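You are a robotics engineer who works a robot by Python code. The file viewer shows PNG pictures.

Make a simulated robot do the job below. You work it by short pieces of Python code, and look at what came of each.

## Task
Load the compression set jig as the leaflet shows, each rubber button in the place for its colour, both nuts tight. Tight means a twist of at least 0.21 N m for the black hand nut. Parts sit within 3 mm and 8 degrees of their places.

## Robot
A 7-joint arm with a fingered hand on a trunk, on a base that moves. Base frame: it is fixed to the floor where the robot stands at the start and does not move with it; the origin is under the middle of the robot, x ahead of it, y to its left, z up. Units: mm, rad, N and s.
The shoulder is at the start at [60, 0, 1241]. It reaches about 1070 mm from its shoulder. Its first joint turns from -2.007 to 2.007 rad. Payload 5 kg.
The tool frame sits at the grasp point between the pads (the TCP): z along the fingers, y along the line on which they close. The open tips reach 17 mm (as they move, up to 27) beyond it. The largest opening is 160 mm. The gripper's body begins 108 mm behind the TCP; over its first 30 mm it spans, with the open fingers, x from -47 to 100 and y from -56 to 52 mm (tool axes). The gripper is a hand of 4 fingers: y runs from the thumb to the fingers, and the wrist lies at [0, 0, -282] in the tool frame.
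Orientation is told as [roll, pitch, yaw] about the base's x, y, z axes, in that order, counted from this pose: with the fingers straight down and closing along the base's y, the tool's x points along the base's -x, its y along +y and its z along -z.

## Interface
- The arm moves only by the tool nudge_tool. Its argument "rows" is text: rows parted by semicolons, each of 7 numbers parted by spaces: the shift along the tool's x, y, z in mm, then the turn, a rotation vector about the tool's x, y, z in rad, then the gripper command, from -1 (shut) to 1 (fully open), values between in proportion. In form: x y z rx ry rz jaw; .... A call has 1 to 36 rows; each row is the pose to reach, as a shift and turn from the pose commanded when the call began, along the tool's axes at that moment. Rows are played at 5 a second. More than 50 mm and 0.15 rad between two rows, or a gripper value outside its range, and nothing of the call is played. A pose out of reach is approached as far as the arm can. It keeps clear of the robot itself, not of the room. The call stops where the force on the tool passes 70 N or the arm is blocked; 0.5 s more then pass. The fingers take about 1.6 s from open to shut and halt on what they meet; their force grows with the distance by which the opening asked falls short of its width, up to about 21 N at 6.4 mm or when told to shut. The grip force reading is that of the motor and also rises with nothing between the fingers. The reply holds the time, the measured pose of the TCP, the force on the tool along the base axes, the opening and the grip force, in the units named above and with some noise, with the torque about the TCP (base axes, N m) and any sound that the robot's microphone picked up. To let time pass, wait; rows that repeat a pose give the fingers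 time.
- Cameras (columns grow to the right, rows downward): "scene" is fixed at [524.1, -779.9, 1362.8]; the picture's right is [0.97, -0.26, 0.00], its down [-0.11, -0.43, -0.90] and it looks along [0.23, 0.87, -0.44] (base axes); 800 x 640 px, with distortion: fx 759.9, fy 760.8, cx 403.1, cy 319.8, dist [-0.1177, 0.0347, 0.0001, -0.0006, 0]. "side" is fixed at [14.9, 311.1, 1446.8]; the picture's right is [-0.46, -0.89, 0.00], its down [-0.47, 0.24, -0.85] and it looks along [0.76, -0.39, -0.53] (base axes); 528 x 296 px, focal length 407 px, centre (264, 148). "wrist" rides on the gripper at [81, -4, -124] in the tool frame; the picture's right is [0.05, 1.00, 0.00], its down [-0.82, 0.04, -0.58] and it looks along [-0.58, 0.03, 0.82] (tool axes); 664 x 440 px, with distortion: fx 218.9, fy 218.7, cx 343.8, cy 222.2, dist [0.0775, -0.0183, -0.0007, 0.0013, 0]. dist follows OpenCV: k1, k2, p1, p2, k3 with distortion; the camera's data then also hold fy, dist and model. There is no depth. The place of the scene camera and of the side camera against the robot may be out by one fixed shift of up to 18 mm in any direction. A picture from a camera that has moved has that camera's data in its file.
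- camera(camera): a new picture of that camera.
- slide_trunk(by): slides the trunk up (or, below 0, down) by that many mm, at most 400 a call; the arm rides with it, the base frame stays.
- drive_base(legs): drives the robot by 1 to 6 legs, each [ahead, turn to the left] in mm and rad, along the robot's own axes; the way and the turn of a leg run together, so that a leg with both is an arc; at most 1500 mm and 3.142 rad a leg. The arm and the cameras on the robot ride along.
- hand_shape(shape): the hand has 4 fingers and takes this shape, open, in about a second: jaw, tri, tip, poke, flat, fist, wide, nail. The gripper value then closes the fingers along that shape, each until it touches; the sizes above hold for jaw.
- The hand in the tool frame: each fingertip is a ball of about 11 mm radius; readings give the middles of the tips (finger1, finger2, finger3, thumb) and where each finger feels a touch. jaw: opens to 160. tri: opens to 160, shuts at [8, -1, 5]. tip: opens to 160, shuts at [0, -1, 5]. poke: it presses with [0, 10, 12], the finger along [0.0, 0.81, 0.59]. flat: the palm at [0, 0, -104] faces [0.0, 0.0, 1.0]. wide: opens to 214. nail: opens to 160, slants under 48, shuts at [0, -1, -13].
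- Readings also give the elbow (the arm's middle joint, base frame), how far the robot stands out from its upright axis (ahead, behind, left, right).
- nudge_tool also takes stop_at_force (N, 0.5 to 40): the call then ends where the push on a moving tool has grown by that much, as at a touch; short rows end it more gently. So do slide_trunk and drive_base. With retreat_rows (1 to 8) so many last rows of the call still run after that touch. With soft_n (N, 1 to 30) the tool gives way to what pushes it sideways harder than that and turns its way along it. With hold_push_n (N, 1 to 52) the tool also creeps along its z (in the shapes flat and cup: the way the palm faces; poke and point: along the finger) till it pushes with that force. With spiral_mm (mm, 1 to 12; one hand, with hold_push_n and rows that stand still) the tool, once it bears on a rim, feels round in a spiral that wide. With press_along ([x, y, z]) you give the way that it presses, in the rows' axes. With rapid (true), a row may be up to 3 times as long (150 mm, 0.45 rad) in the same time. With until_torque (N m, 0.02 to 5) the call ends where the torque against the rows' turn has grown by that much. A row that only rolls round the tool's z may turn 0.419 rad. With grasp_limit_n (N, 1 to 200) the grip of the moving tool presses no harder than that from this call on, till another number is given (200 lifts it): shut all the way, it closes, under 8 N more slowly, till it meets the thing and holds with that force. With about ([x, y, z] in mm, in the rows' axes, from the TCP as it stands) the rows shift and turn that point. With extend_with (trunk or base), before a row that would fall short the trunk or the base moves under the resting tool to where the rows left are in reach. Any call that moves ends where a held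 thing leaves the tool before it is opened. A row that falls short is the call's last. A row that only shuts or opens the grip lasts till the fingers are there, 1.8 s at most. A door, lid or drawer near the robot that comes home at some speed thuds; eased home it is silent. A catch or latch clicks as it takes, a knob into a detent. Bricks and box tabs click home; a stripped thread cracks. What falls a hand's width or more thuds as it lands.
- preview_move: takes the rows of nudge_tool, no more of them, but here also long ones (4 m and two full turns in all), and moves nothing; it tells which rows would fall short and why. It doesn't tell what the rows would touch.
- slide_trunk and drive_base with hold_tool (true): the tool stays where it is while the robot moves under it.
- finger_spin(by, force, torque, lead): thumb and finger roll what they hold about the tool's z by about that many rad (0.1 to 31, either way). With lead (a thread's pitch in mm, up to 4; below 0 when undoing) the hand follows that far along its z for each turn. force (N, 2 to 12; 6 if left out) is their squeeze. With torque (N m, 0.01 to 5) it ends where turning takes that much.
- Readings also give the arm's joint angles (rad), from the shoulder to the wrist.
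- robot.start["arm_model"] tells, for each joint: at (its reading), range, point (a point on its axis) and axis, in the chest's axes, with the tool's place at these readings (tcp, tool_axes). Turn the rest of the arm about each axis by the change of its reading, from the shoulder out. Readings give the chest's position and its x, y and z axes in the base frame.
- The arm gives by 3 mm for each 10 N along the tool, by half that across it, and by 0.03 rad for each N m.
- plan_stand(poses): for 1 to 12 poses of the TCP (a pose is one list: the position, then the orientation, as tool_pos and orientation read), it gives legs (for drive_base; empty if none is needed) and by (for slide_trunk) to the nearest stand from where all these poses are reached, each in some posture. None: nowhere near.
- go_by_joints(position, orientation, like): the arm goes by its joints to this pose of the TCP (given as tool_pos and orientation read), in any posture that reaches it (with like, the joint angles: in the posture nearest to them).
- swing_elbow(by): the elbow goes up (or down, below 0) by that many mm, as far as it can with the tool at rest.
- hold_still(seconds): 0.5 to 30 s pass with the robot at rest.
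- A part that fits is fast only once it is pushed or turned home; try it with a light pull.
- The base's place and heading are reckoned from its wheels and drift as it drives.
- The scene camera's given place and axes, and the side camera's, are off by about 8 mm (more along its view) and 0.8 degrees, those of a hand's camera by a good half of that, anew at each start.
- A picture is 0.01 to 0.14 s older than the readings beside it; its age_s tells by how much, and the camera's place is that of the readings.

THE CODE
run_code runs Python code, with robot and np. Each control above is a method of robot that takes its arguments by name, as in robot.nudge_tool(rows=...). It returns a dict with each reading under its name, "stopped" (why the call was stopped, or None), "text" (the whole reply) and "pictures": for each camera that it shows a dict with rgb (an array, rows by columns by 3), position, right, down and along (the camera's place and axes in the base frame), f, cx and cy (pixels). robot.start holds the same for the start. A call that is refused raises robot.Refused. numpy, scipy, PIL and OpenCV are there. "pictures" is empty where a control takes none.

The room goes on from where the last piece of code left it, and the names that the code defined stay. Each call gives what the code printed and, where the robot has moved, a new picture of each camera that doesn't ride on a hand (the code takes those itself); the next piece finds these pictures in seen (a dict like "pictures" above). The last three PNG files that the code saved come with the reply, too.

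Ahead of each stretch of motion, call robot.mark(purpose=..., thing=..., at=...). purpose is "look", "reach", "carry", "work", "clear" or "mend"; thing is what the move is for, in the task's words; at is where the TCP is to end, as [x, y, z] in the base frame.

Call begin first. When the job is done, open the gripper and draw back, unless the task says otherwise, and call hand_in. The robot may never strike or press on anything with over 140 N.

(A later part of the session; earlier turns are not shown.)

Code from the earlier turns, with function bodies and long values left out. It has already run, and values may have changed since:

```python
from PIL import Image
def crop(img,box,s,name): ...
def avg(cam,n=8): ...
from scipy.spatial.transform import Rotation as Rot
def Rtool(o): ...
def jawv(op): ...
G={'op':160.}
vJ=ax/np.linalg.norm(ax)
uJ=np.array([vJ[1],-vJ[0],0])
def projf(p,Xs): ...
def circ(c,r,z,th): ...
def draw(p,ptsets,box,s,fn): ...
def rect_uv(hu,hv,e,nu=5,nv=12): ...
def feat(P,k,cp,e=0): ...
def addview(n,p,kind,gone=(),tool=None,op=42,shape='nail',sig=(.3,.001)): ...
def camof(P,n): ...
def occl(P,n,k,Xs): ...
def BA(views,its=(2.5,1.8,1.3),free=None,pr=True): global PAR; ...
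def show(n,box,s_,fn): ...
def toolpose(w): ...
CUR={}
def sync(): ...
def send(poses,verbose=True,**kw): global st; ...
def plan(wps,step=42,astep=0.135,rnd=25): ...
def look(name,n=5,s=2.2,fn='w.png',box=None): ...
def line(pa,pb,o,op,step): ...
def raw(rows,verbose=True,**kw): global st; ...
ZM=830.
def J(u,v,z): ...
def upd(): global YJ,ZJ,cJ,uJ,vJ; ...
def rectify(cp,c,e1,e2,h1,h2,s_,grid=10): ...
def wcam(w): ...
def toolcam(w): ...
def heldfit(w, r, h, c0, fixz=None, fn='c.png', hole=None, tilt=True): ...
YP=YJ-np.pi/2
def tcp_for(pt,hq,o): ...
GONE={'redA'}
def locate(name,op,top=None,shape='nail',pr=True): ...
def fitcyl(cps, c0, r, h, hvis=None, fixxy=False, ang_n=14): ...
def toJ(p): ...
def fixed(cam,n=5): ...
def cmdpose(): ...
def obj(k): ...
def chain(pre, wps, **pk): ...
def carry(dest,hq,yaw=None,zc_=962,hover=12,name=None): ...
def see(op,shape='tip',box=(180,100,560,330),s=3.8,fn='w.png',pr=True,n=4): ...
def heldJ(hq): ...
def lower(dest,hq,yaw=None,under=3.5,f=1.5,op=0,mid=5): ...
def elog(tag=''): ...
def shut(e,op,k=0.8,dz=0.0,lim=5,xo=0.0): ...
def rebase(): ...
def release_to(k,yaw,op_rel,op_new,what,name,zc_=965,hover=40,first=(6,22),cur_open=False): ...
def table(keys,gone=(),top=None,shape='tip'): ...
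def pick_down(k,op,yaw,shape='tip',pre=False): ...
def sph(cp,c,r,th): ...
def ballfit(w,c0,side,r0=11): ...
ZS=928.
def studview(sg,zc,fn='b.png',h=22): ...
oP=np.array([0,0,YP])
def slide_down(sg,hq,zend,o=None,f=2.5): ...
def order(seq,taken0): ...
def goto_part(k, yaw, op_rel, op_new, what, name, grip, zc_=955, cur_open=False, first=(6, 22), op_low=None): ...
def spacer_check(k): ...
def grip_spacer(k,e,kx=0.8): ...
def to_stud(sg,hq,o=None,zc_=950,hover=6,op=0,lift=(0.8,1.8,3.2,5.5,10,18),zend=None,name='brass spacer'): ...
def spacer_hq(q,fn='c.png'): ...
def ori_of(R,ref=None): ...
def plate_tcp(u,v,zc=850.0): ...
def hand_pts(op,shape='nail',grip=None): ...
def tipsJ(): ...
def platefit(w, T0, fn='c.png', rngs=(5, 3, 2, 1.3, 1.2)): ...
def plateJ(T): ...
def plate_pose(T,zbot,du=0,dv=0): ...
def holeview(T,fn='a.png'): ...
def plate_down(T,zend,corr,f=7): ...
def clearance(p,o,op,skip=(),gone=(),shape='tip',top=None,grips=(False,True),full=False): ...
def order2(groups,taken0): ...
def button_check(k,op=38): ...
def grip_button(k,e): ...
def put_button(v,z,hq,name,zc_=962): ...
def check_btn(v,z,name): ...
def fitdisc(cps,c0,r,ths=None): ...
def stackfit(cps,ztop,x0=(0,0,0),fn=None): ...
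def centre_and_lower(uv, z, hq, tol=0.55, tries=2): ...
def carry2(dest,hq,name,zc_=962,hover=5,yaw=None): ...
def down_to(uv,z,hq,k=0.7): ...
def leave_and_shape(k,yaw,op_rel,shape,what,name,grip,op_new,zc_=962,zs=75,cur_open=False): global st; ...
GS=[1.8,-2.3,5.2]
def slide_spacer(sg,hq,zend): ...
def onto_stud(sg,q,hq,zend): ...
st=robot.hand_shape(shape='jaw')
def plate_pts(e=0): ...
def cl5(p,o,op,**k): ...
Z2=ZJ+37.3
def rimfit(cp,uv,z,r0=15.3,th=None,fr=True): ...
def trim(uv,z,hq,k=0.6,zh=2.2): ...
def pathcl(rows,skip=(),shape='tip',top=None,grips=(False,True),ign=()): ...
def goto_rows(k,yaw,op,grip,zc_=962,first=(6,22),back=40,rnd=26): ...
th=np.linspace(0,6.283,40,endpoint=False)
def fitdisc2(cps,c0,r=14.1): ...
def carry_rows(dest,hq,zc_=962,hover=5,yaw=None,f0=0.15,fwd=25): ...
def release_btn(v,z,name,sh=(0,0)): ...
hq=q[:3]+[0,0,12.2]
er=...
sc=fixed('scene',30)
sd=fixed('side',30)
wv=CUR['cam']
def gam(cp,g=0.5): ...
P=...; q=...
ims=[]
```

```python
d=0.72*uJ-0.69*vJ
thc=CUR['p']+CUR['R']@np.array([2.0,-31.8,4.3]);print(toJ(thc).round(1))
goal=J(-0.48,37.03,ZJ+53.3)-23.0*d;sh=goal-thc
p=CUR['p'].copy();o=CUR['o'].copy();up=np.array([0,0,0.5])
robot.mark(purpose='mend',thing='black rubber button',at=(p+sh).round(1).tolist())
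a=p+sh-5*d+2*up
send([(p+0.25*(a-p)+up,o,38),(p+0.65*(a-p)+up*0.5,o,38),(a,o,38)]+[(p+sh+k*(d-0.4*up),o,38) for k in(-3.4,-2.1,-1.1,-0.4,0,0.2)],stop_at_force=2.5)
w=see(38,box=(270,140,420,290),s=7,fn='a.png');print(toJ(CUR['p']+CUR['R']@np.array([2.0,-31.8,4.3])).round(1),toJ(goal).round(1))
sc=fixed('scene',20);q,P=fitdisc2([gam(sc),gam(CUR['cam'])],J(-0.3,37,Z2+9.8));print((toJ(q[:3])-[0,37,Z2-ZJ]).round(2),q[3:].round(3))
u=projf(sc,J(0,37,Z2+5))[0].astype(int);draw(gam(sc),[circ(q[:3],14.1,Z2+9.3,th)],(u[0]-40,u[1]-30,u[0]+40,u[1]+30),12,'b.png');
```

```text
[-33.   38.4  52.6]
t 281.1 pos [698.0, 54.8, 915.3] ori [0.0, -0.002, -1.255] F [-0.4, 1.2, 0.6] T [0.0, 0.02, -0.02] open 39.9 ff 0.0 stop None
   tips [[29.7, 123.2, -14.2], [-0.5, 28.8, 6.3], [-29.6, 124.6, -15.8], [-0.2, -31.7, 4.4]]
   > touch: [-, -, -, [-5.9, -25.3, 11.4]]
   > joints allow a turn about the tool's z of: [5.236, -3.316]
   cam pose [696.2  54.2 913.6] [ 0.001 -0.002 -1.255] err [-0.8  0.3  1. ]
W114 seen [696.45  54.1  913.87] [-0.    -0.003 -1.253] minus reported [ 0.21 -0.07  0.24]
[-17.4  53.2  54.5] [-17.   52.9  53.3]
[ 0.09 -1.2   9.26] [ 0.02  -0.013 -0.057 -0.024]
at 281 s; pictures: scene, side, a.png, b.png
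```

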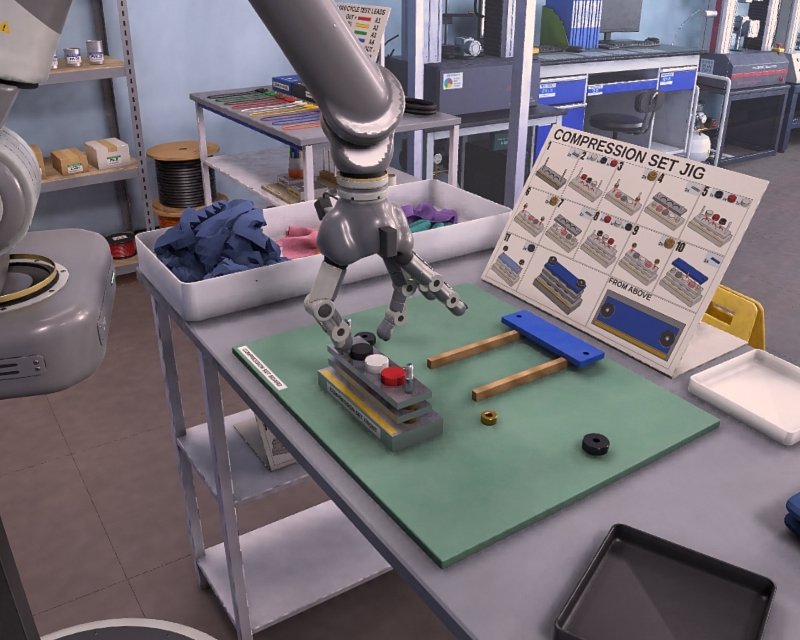

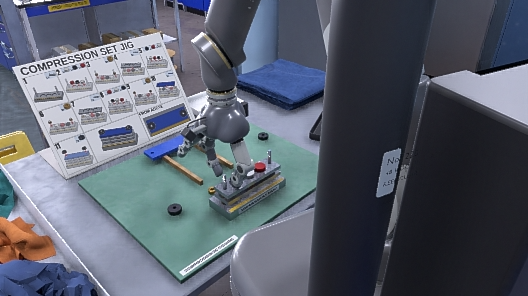

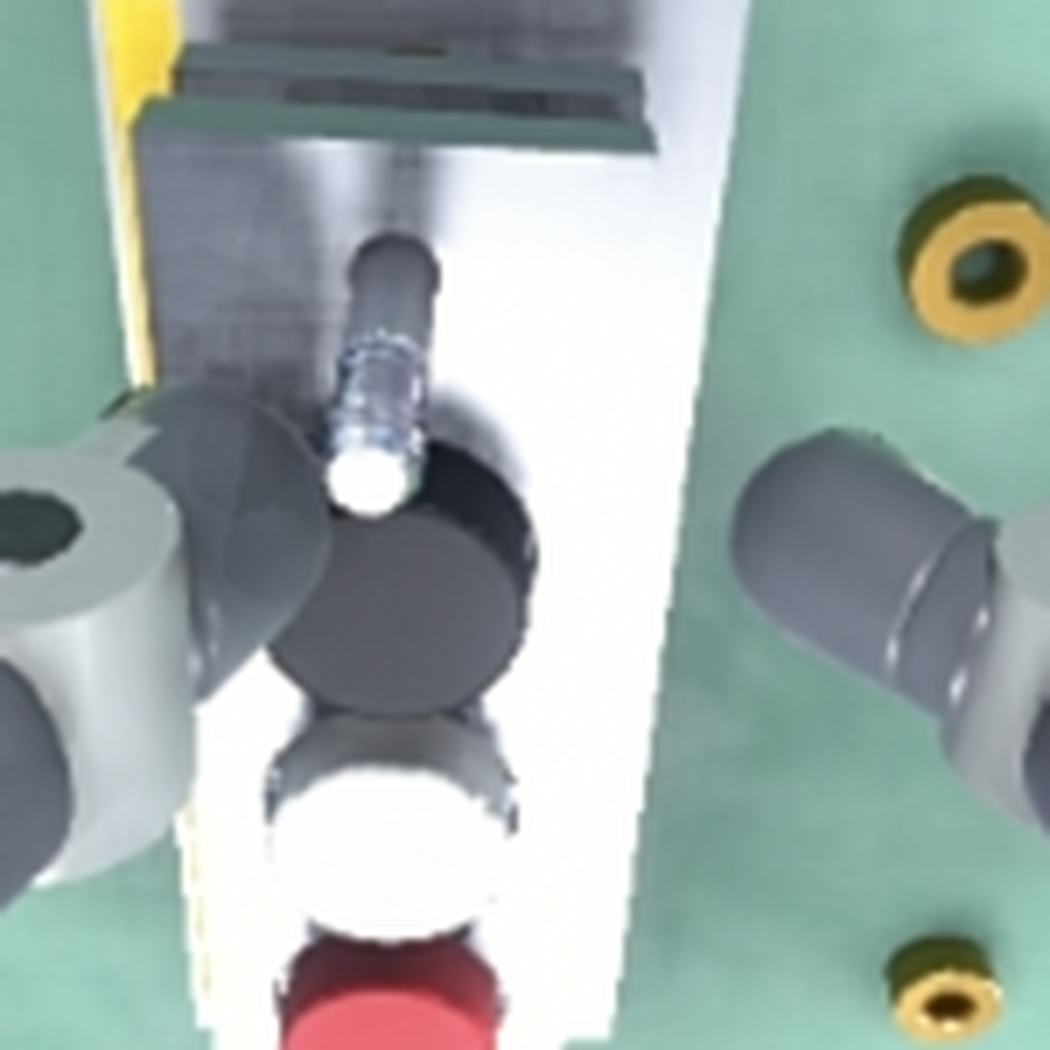

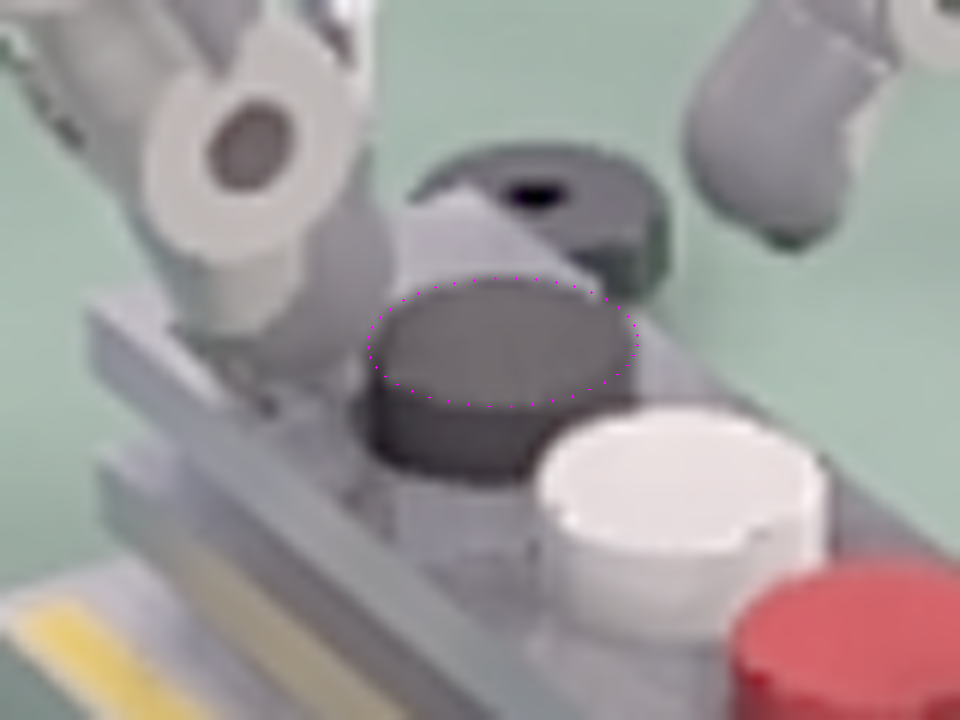

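```python
def shape_rows(k,yaw,op,grip,zc_=962,zs=75,back=40,pre_shift=np.zeros(3)):
    o2=np.array([0,0,yaw]);t=obj(k)-Rtool(o2)@np.array(grip)
    rebase();p=CUR['p'].copy();o=CUR['o'].copy();dirv=np.r_[(t-p)[:2],0];L=np.linalg.norm(dirv);dirv/=L
    return t,chain([(p+[0,0,6]+pre_shift,o,op),(p+[0,0,22]+pre_shift,o,op)],[(np.r_[(p+pre_shift)[:2],zc_],o+(o2-o)*0.12,op),(np.r_[(t-dirv*min(back,L/4))[:2],zc_-5],o+(o2-o)*0.92,op),(np.r_[t[:2],max(ZM+zs,t[2]+56)],o2,op)],rnd=24)
def shape_down(t,yaw,shape,op):
    global st
    st=robot.hand_shape(shape=shape);G['op']=160;sync();rebase();h=CUR['p'][2]-t[2]
    zz=list(np.linspace(h-1,h-14,7))+list(np.linspace(h-19,12,3 if h<65 else 4))+[7,3.5,1.2,0]
    return send([(t+[0,0,z],np.array([0,0,yaw]),op) for z in zz])
t,rows=shape_rows('sp4',0.325,38,GS,zc_=962,zs=80,back=5,pre_shift=-1.5*d)
m=pathcl(rows,top=Z2+9.5,grips=(False,));print(cl5(rows[-1][0],0.325,160,top=Z2+9.5,grips=(False,)),cl5(rows[-1][0],0.325,160,top=Z2+9.5,grips=(False,),shape='nail'))
if m>5:
    robot.mark(purpose='reach',thing='brass spacer',at=t.round(1).tolist());send(rows,verbose=False)
    shape_down(t,0.325,'nail',30);e=spacer_check('sp4');print('nutA in tool',(CUR['R'].T@(obj('nutA')-CUR['p'])).round(1))
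```

```text
0:stack 2 | 1:stud1 11 | 2:stud1 15 | 3:stud1 23 | 4:stud1 26 | 5:stud1 29 | 6:stud1 32 | 7:stud1 36 | 8:stud1 42 | 9:stack 43 | 10:stack 44 | 11:stack 46 | 12:stack 47 | 13:stack 42 | 14:stack 41
[(41.7, 'stack'), (48.3, 'nutA'), (54.1, 'jig'), (60.6, 'stud-1')] [(44.6, 'stack'), (60.3, 'stud-1'), (65.6, 'jig'), (66.3, 'nutA')]
t 288.8 pos [755.6, 74.7, 837.5] ori [0.002, 0.001, 0.319] F [0.1, 0.3, -1.1] T [0.01, -0.02, 0.01] open 30.6 ff 0.0 stop None
   tips [[29.7, 124.0, -14.9], [-0.1, 25.8, -11.9], [-29.8, 124.2, -13.9], [0.6, -28.2, -12.6]]
   > joints allow a turn about the tool's z of: [6.283, -1.745]
   cam pose [756.7  75.5 836.8] [ 0.004 -0.002  0.321] err [1.9 0.4 1.6]
W115 seen [755.13  75.35 836.46] [ 0.004 -0.     0.321] minus reported [-1.58 -0.12 -0.33]
part [ 2.2  -2.51  6.45]
(array([ 2.435, -2.354, -3.207,  0.   ,  0.   ]), np.float64(0.08224669977071698), np.int64(51))
 cmd [755.8  75.  836.7] seen-cmd [-0.7   0.3  -0.23] [ 0.005  0.001 -0.004] tool_pos-cmd [-0.2 -0.3  0.8]
nutA in tool [  1.  103.9   6.9]
at 289 s; pictures: scene, side, a.png
```

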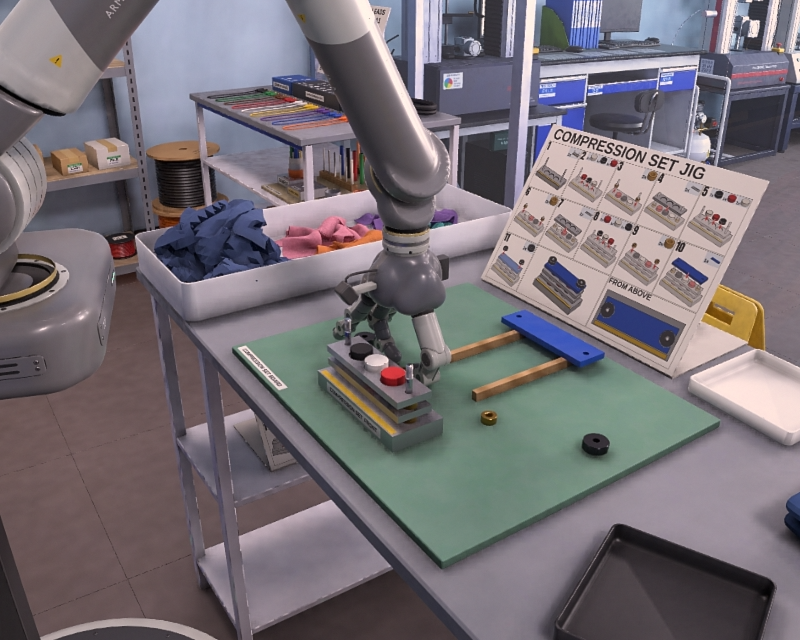

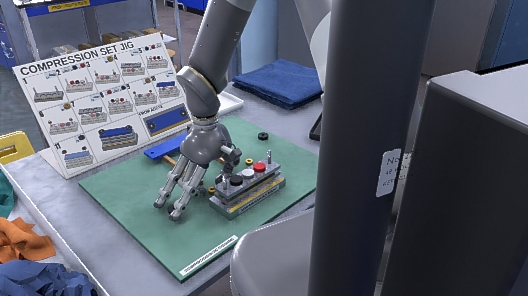

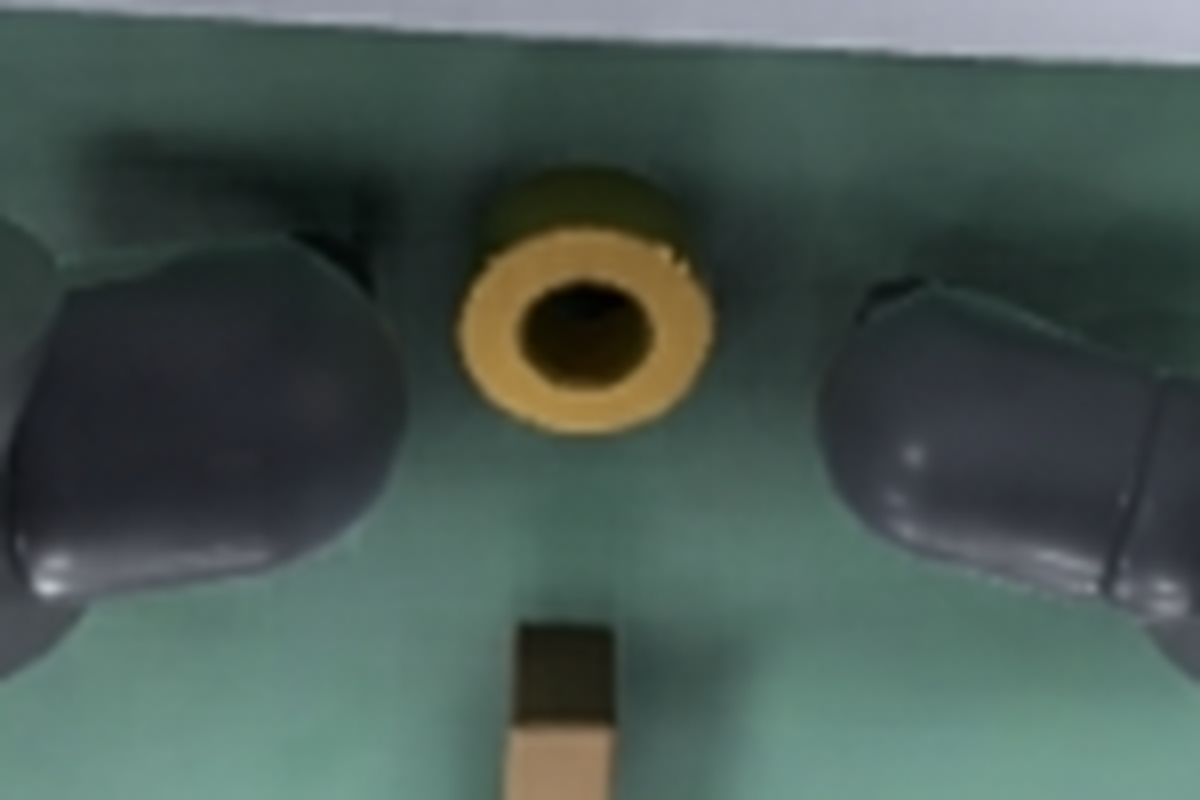

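```python
raw('0.2 0 0.7 0 0 0 %.4f;0.2 0 0.7 0 0 0 -1'%jawv(30),grasp_limit_n=5);GONE.add('sp4')
w=see(12,shape='nail',box=(290,190,400,265),s=10,fn='b.png');q=heldfit(w,9.8,9.6,[2.2,-3,CUR['p'][2]-ZM-9.6],fn=None,hole=5.2,fixz=0.2);print(q);q=q[0]
def stud_rows(sg,hq,o=None,zc_=950,hover=6,lift=(0.8,1.8,3.2,5.5,10,18),f0=0.12,fwd=25):
    o=np.array([0,0,YP]) if o is None else o
    rebase();t=tcp_for(J(0,70*sg,ZS+hover),hq,o);p=CUR['p'].copy();o0=CUR['o'].copy();dirv=np.r_[(t-p)[:2],0];L=np.linalg.norm(dirv);dirv/=L
    zc_=max(zc_,t[2]+10)
    rows=chain([(p+[0,0,z],o0,0) for z in lift],[(np.r_[(p+dirv*min(fwd,L/4))[:2],zc_],o0+(o-o0)*f0,0),(np.r_[t[:2],zc_],o,0),(t+[0,0,4],o,0)],rnd=25,step=38)
    return t,rows+[(t+[0,0,2.2],o,0),(t+[0,0,.9],o,0),(t,o,0)]
hq=q[:3]+[0,0,10.2]
t,rows=stud_rows(1,hq,lift=(0.8,1.8,3.2,5.5,10,18,32),f0=0.25,fwd=8);m=pathcl(rows,top=Z2+9.5,shape='nail')
if 8<st['opening']<13.5 and m>2:
    robot.mark(purpose='carry',thing='brass spacer',at=tcp_for(J(0,70,Z2),hq,oP).round(1).tolist());send(rows)
    q,hq=spacer_hq(q+[0,0,0.6,0,0],fn=None)
```

```text
t 290.7 pos [756.5, 74.5, 837.7] ori [0.004, 0.001, 0.319] F [-0.4, 1.5, 1.1] T [0.11, 0.12, -0.02] open 10.9 ff 5.7 stop None
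   tips [[29.9, 109.6, -2.8], [0.0, 14.8, -12.9], [-30.2, 114.1, -6.1], [-0.2, -19.1, -14.5]]
   > touch: [[30.1, 109.8, 6.3], [1.2, 7.4, -2.9], -, [1.8, -11.0, -1.5]]
   > joints allow a turn about the tool's z of: [6.283, -1.745]
   cam pose [756.6  76.  836.8] [ 0.005 -0.001  0.322]
W116 seen [754.81  75.76 836.45] [ 0.004 -0.001  0.322] minus reported [-1.79 -0.21 -0.33]
(array([ 2.53 , -2.057, -3.266,  0.006,  0.006]), np.float64(0.14807467510878358), np.int64(48))
0:nutA 4 | 1:nutA 4 | 2:nutA 4 | 3:nutA 4 | 4:nutA 4 | 5:nutA 5 | 6:nutA 14 | 7:nutA 24 | 8:stack 36 | 9:stack 45 | 10:stack 49 | 11:stud1 48 | 12:stud1 41 | 13:stud1 34 | 14:stud1 29 | 15:stud1 25 | 16:stud1 23 | 17:stud1 23 | 18:stud1 24 | 19:stud1 21 | 20:stud1 20 | 21:stud1 19 | 22:stud1 18
t 295.8 pos [681.6, 66.9, 942.7] ori [-0.002, 0.003, -1.246] F [-0.1, 0.3, -0.6] T [-0.03, 0.02, -0.01] open 10.2 ff 5.2 stop None
   tips [[29.5, 105.5, 0.1], [-0.3, 14.1, -12.7], [-30.5, 100.2, 2.5], [-0.1, -20.8, -12.4]]
   > touch: [-, [0.9, 5.7, -1.4], -, [2.4, -13.2, -1.1]]
   > joints allow a turn about the tool's z of: [5.411, -3.316]
   cam pose [680.   67.7 941.2] [-0.002  0.003 -1.245] err [0.5 1.9 0.3]
W117 seen [679.66  66.66 941.53] [-0.001  0.001 -1.245] minus reported [-0.34 -1.06  0.31]
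(array([ 3.171, -3.253, -4.016, -0.052,  0.011]), np.float64(0.15619872295369033), np.int64(52))
hq [ 3.22 -3.    5.58] at [-0.52 71.45 80.88]
 cmd [680.1  66.8 942.9] seen-cmd [-0.49 -0.15 -1.4 ] [0.001 0.001 0.003] tool_pos-cmd [ 1.5  0.1 -0.2]
at 296 s; pictures: scene, side, b.png, a.png
```

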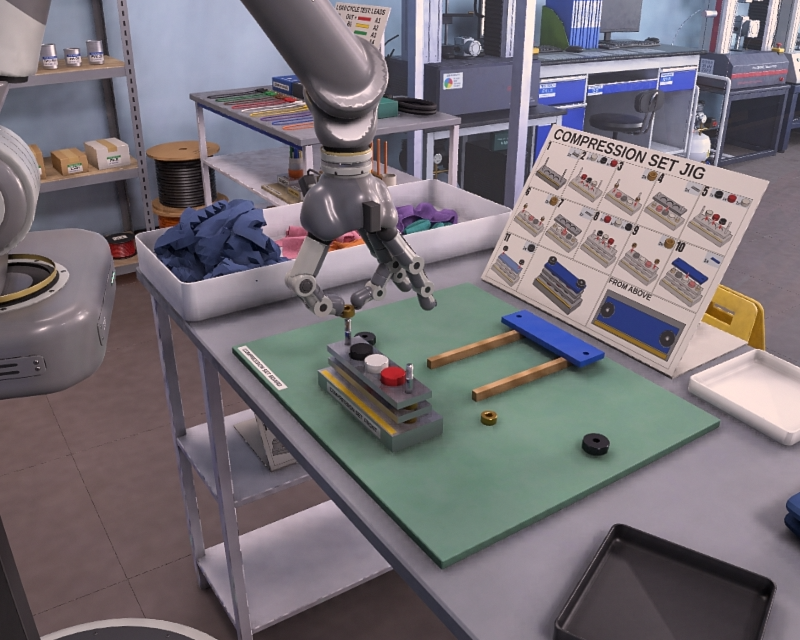

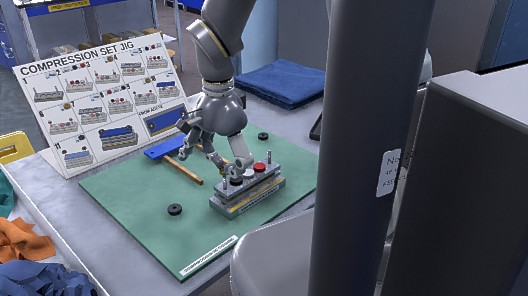

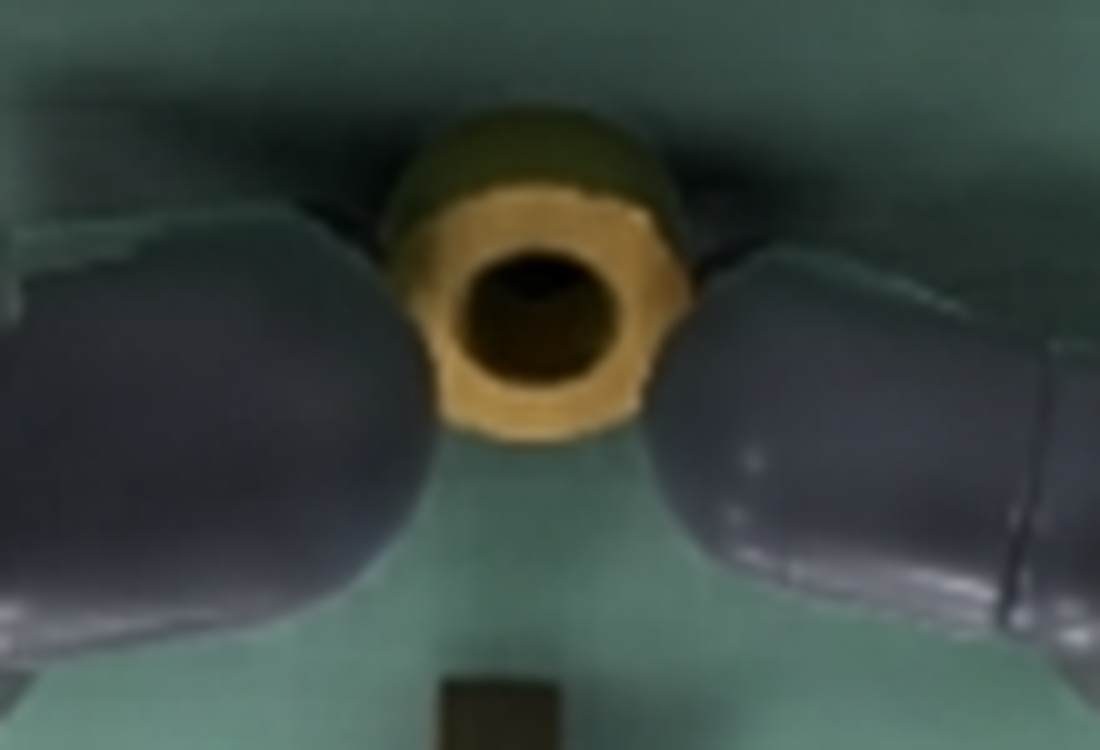

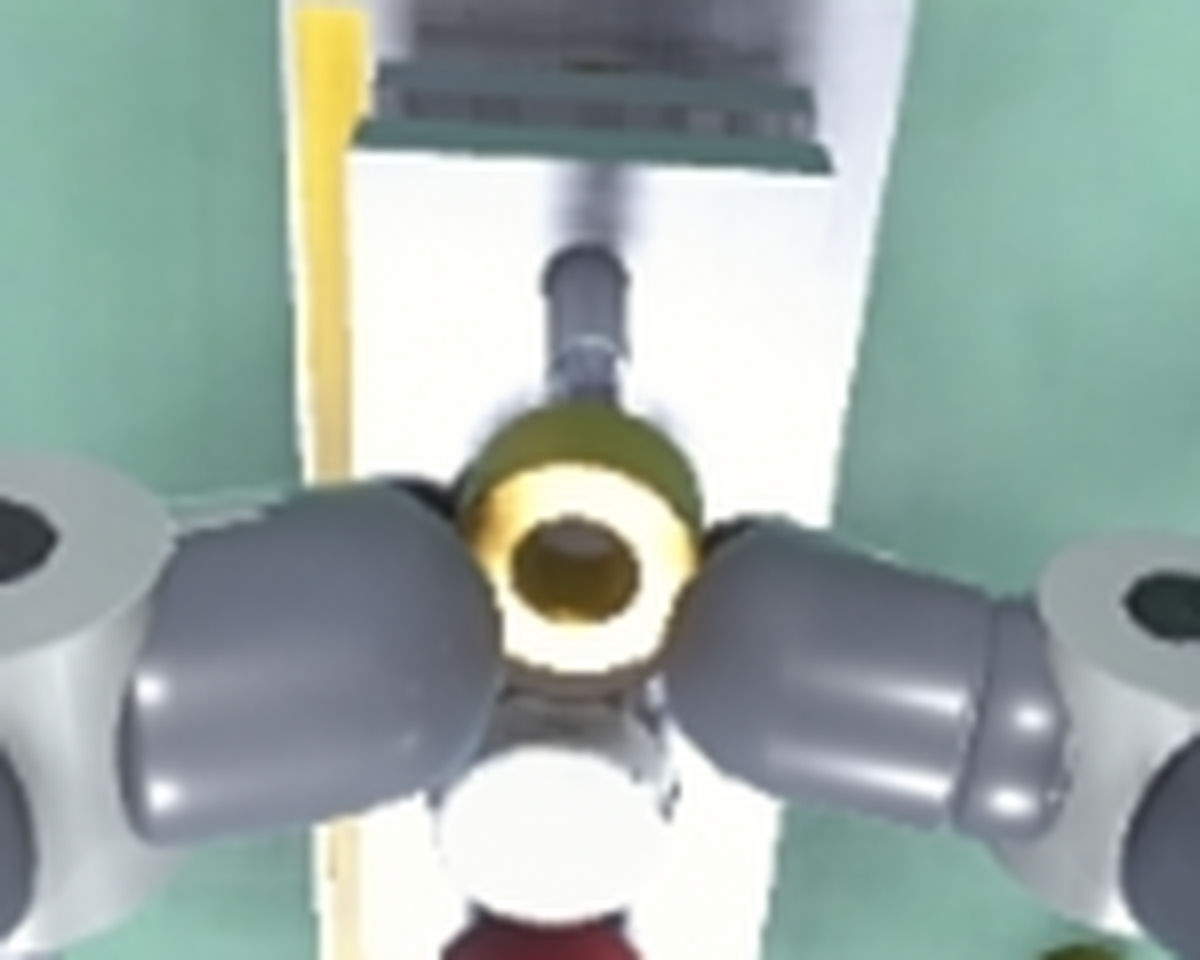

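```python
hq=np.array([2.75,-3.0,6.3])
q,hq,ok=onto_stud(1,q,hq,Z2)
```

```text
W118 seen [679.74  66.   935.52] [-0.001  0.001 -1.244] minus reported [-0.16  0.29 -0.1 ]
over stud [-0.64 70.33 74.14]
t 300.7 pos [681.9, 65.9, 899.5] ori [-0.002, 0.003, -1.246] F [1.0, -0.1, 1.1] T [0.02, 0.06, -0.02] open 9.7 ff 5.1 stop stopped in row 16: the force on the tool changed by as much as was asked; the commanded pose now lies on the row's line, as far along as the tool got
   tips [[29.5, 105.5, 0.1], [-0.3, 14.1, -12.7], [-30.5, 100.2, 2.5], [0.8, -20.3, -13.3]]
   > touch: [-, [1.6, 7.2, -1.5], -, [0.2, -11.9, -1.7]]
   > joints allow a turn about the tool's z of: [5.061, -3.316]
   > stopped in row 16: the force on the tool changed by as much as was asked; the commanded pose now lies on the row's line, as far along as the tool got
   cam pose [682.1  65.7 898.5] [-0.001  0.002 -1.246] err [ 1.9 -0.2  2.8]
W119 seen [680.7   65.76 899.23] [-0.002  0.001 -1.245] minus reported [-1.44  0.08  0.77]
spacer foot [ 0.19 69.8  37.86] wanted 37.299999999999955
at 301 s; pictures: scene, side, b.png
```

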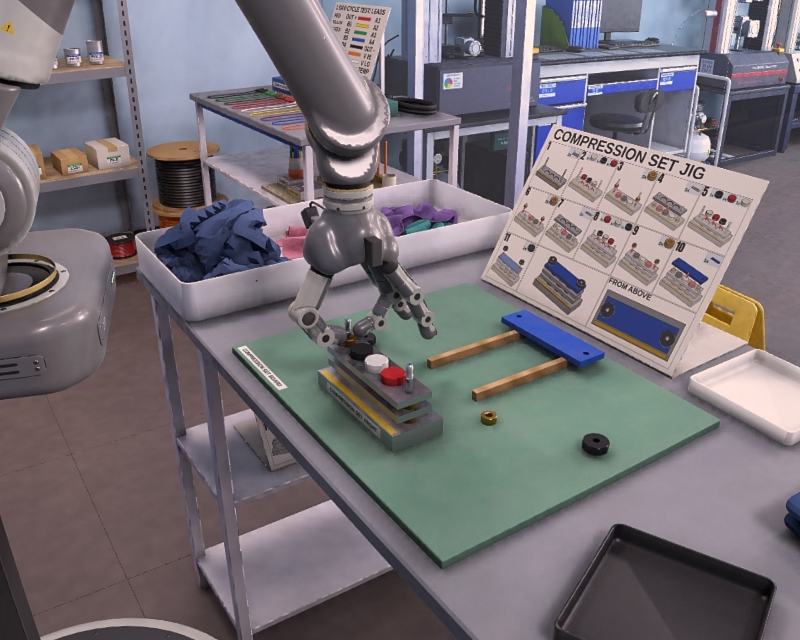

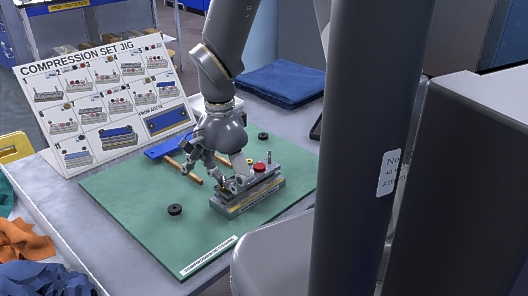

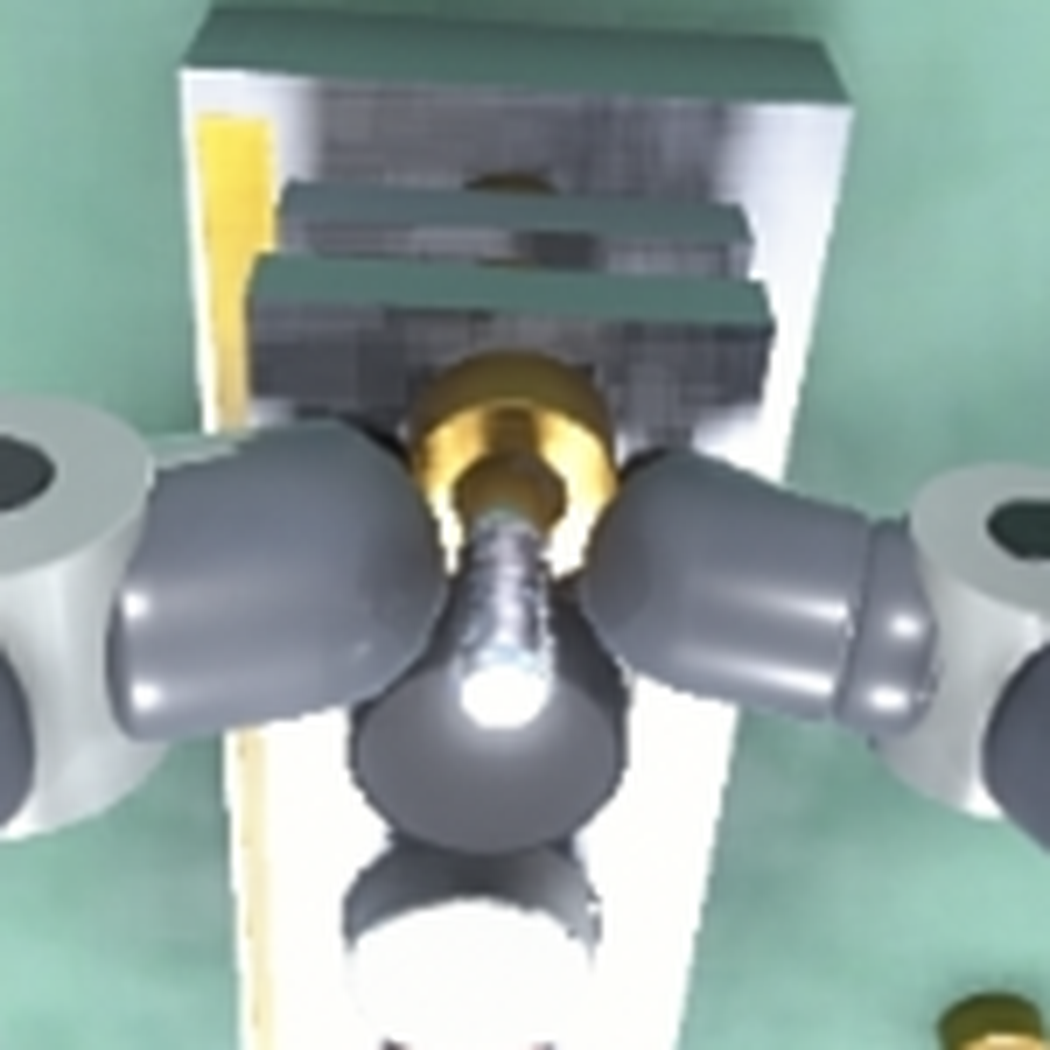

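```python
for y in(-0.82,-0.8,-0.78): print(y,cl5(obj('sp5')-Rtool([0,0,y])@np.array(GS),y,30,skip=('sp5',),top=Z2+10,shape='nail')[:1])
robot.mark(purpose='clear',thing='brass spacer',at=np.r_[CUR['p'][:2],950].round(1).tolist())
raw('0 0 0 0 0 0 %.4f'%jawv(30),verbose=False)
t,rows=goto_rows('sp5',-0.795,30,GS,zc_=952,first=(6,20),back=25)
rows=rows[:-6]+[(t+[0,0,z],rows[-1][1],30) for z in(19,14,10,6.5,3.5,1.2,0)]
m=pathcl(rows,skip=('sp5',),top=Z2+9.5,shape='nail')
if m>2:
    robot.mark(purpose='reach',thing='brass spacer',at=t.round(1).tolist());send(rows);e=spacer_check('sp5')
```

```text
-0.82 [(3.2, 'rail-1')]
-0.8 [(4.8, 'rail-1')]
-0.78 [(4.1, 'rail-1')]
0:stack 1 | 1:stud1 10 | 2:stud1 19 | 3:stud1 36 | 4:stack 47 | 5:stud-1 34 | 6:stud-1 42 | 7:stack 37 | 8:rail-1 21 | 9:rail-1 11 | 10:rail-1 9 | 11:rail-1 7 | 12:rail-1 7 | 13:rail-1 6 | 14:rail-1 6 | 15:rail-1 5 | 16:rail-1 5
t 306.3 pos [828.8, -58.9, 836.9] ori [0.0, 0.0, -0.793] F [0.3, -0.1, 0.2] T [0.04, 0.04, -0.02] open 29.4 ff 0.1 stop None
   tips [[29.2, 118.4, -10.4], [-0.1, 26.2, -12.2], [-29.0, 124.2, -15.1], [-0.5, -28.0, -13.3]]
   > joints allow a turn about the tool's z of: [5.411, -2.443]
   cam pose [828.7 -58.5 834.9] [ 0.002 -0.001 -0.793] err [ 0.2  0.4 -0.3]
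W120 seen [828.03 -59.82 835.88] [ 0.001 -0.001 -0.791] minus reported [-0.7  -1.3   0.95]
part [ 2.1  -1.31  5.87]
(array([ 2.104, -1.351, -3.715,  0.   , -0.   ]), np.float64(0.10629193303418047), np.int64(56))
 cmd [829.1 -58.1 836.6] seen-cmd [-1.07 -1.73 -0.71] [ 0.    -0.002  0.004] tool_pos-cmd [-0.3 -0.8  0.3]
at 306 s; pictures: scene, side, a.png
```

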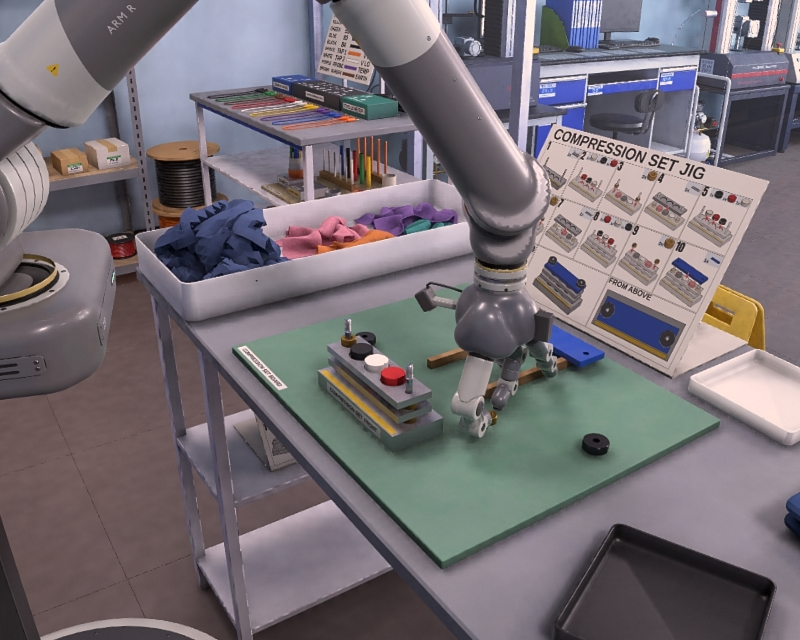

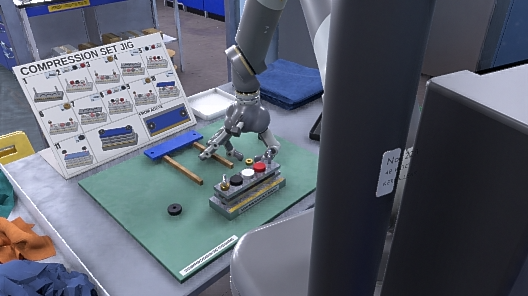

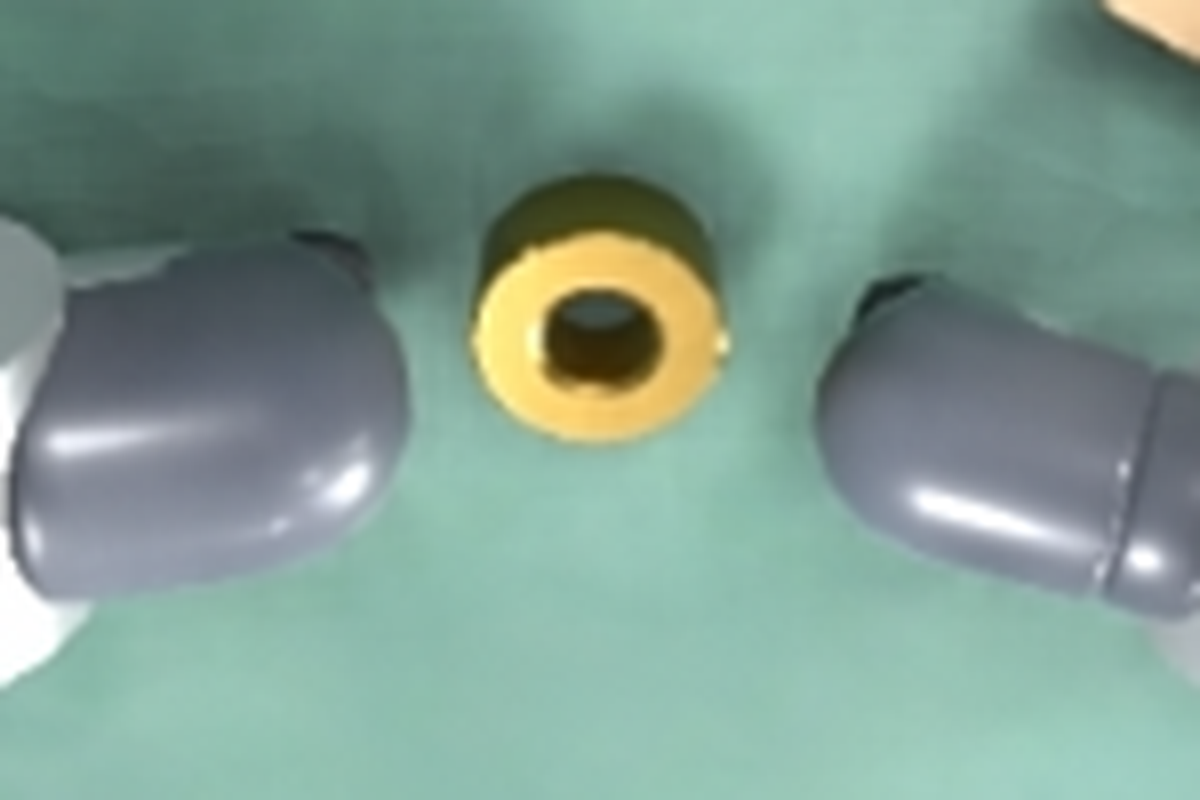

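```python
raw('0.1 0.5 0.4 0 0 0 -1',grasp_limit_n=5);GONE.add('sp5')
w=see(12,shape='nail',box=(290,190,400,265),s=10,fn='b.png');q=heldfit(w,9.8,9.6,[2.2,-2.5,CUR['p'][2]-ZM-9.6],fn=None,hole=5.2,fixz=0.2);print(q);q=q[0]
hq=q[:3]+[0,0,10.2]
t,rows=stud_rows(-1,hq,lift=(0.8,1.8,3.2,5.5,10,18,32),f0=0.25,fwd=15);m=pathcl(rows,top=Z2+9.5,shape='nail')
if 8<st['opening']<13.5 and m>2:
    robot.mark(purpose='carry',thing='brass spacer',at=tcp_for(J(0,-70,Z2),hq,oP).round(1).tolist());send(rows)
    q,hq=spacer_hq(q+[0,0,0.6,0,0],fn=None)
```

```text
t 308.0 pos [829.2, -59.1, 837.3] ori [0.0, 0.0, -0.793] F [-0.1, 0.3, 0.0] T [0.0, 0.02, -0.02] open 10.6 ff 4.4 stop None
   tips [[29.6, 112.7, -5.3], [-0.4, 13.7, -11.6], [-30.4, 113.4, -5.7], [0.0, -19.6, -13.8]]
   > touch: [-, [0.1, 7.4, -3.1], -, [-1.0, -11.7, -2.1]]
   > joints allow a turn about the tool's z of: [5.411, -2.443]
   cam pose [828.5 -58.  835.6] [ 0.001 -0.002 -0.791]
W121 seen [828.46 -58.9  835.9 ] [ 0.    -0.002 -0.79 ] minus reported [-0.02 -0.91  0.27]
(array([ 1.695, -2.246, -3.562,  0.005, -0.005]), np.float64(0.11403958036104167), np.int64(54))
0:rail-1 5 | 1:rail-1 6 | 2:rail-1 6 | 3:rail-1 7 | 4:rail-1 8 | 5:rail-1 9 | 6:rail-1 17 | 7:rail-1 32 | 8:stack 44 | 9:stud-1 47 | 10:stud-1 27 | 11:stud-1 23 | 12:stud-1 21 | 13:stud-1 20 | 14:stud-1 19 | 15:stud-1 18
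t 311.5 pos [725.2, -64.6, 942.3] ori [0.0, 0.002, -1.249] F [0.4, -0.3, -0.6] T [-0.01, -0.02, 0.0] open 9.7 ff 5.3 stop None
   tips [[30.3, 99.7, 2.1], [0.7, 15.4, -10.8], [-30.1, 100.3, 2.1], [0.0, -19.6, -13.8]]
   > touch: [-, [1.3, 7.0, -2.4], -, [-0.4, -12.0, -2.1]]
   > joints allow a turn about the tool's z of: [5.76, -2.967]
   cam pose [724.5 -64.8 941.1] [ 0.002  0.001 -1.248] err [0.6 1.3 0.4]
W122 seen [724.47 -65.24 941.4 ] [ 0.002 -0.    -1.248] minus reported [-0.05 -0.47  0.35]
(array([ 1.448, -2.02 , -3.022,  0.026,  0.005]), np.float64(0.08435929426650933), np.int64(54))
hq [ 1.47 -2.14  6.58] at [  0.95 -69.6   79.74]
 cmd [724.8 -66.1 942.2] seen-cmd [-0.32  0.85 -0.84] [ 0.001 -0.001  0.   ] tool_pos-cmd [0.4 1.5 0.1]
at 312 s; pictures: scene, side, b.png, a.png
```

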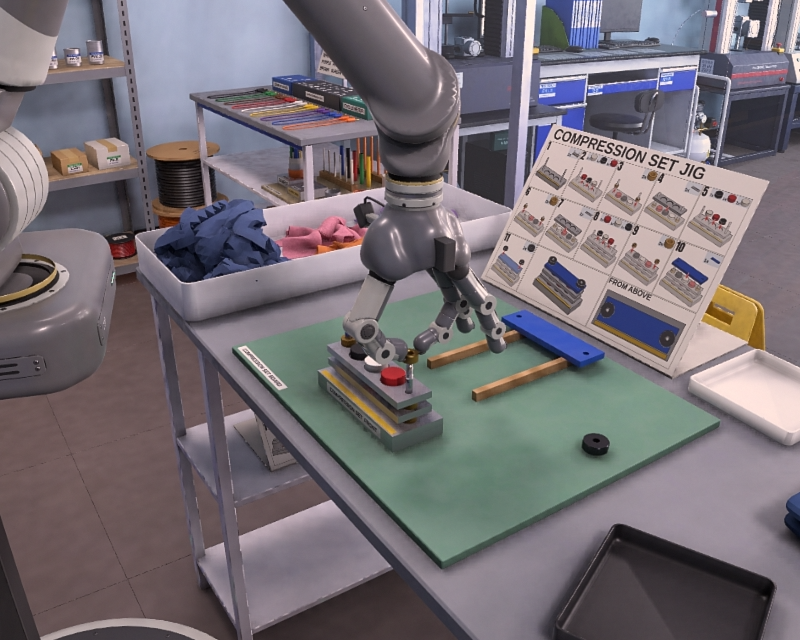

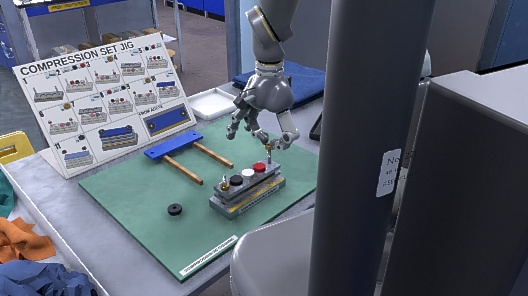

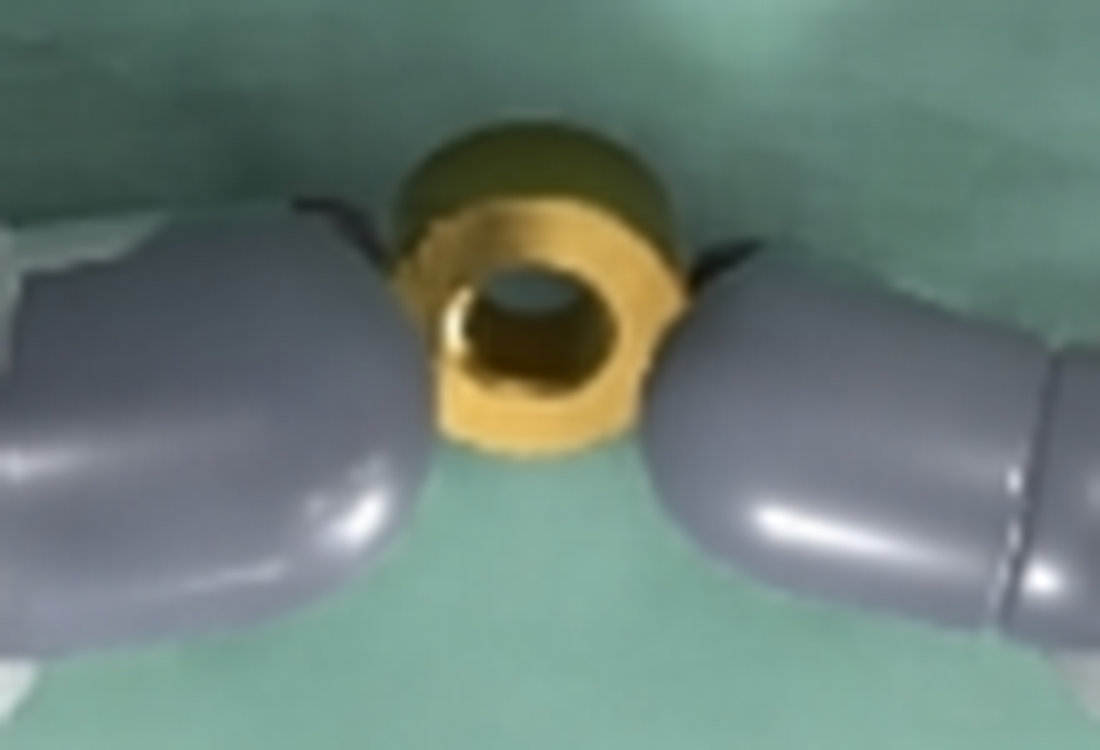

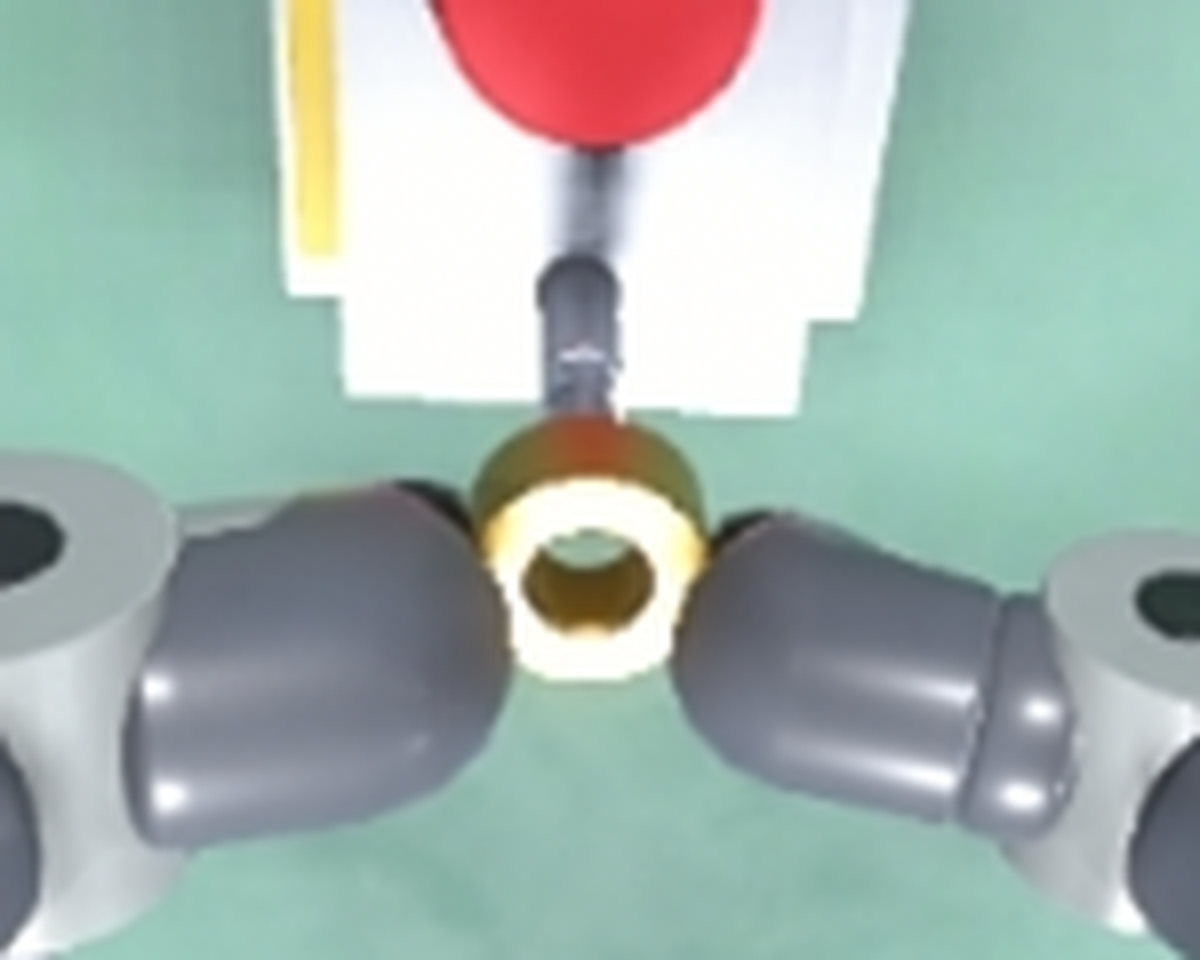

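```python
q,hq,ok=onto_stud(-1,q,hq,Z2)
RG=Rtool([0,0,YP+0.002])@Rot.from_rotvec([-0.028,0,0]).as_matrix();oG=ori_of(RG)
tg=plate_tcp(299.7,1.0)
print(cl5(tg,oG,58,skip=('p3',),shape='jaw',top=Z2+10),cl5(tg+[0,0,65],oG,160,skip=('p3',),shape='jaw',top=Z2+10),cl5(tg+[0,0,65],oG,30,skip=('p3',),shape='nail',top=Z2+10))
tt=plate_tcp(240,-10)+[0,0,85];print(cl5(tt,oG,160,shape='jaw',top=Z2+10),cl5(tt,oG,160,shape='nail',top=Z2+10))
S=avg('scene',8);crop(S['rgb'],(470,110,780,380),4.4,'c.png')
```

```text
W123 seen [723.53 -65.62 935.73] [ 0.001 -0.    -1.248] minus reported [-0.14 -0.95  0.84]
over stud [ -0.07 -69.65  74.07]
t 316.3 pos [724.0, -65.1, 899.4] ori [0.0, 0.002, -1.249] F [-0.4, -1.1, 0.5] T [0.01, 0.0, -0.01] open 9.2 ff 5.0 stop stopped in row 16: the force on the tool changed by as much as was asked; the commanded pose now lies on the row's line, as far along as the tool got
   tips [[30.3, 99.7, 2.1], [0.8, 13.7, -11.1], [-30.1, 100.3, 2.1], [0.2, -19.7, -13.3]]
   > touch: [-, [0.0, 7.2, -2.2], -, [0.0, -11.7, -1.8]]
   > joints allow a turn about the tool's z of: [5.411, -2.967]
   > stopped in row 16: the force on the tool changed by as much as was asked; the commanded pose now lies on the row's line, as far along as the tool got
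   cam pose [724.3 -65.1 899.9] [ 0.002  0.003 -1.249] err [0.6 0.7 4. ]
W124 seen [723.61 -66.03 900.05] [ 0.001  0.002 -1.249] minus reported [-0.68 -0.9   0.13]
spacer foot [ -0.12 -70.06  38.39] wanted 37.299999999999955
[(5.4, 'rail-1'), (6.0, 'rail1'), (45.6, 'leaf'), (141.0, 'tray')] [(34.6, 'leaf'), (71.7, 'rail-1'), (72.3, 'rail1'), (141.0, 'tray')] [(16.4, 'leaf'), (85.4, 'rail-1'), (85.8, 'rail1'), (141.0, 'tray')]
[(72.8, 'p3'), (81.9, 'rail-1'), (85.4, 'rail1'), (96.3, 'leaf')] [(78.1, 'leaf'), (78.6, 'p3'), (86.4, 'rail-1'), (89.8, 'rail1')]
at 316 s; pictures: scene, side, b.png, c.png
```

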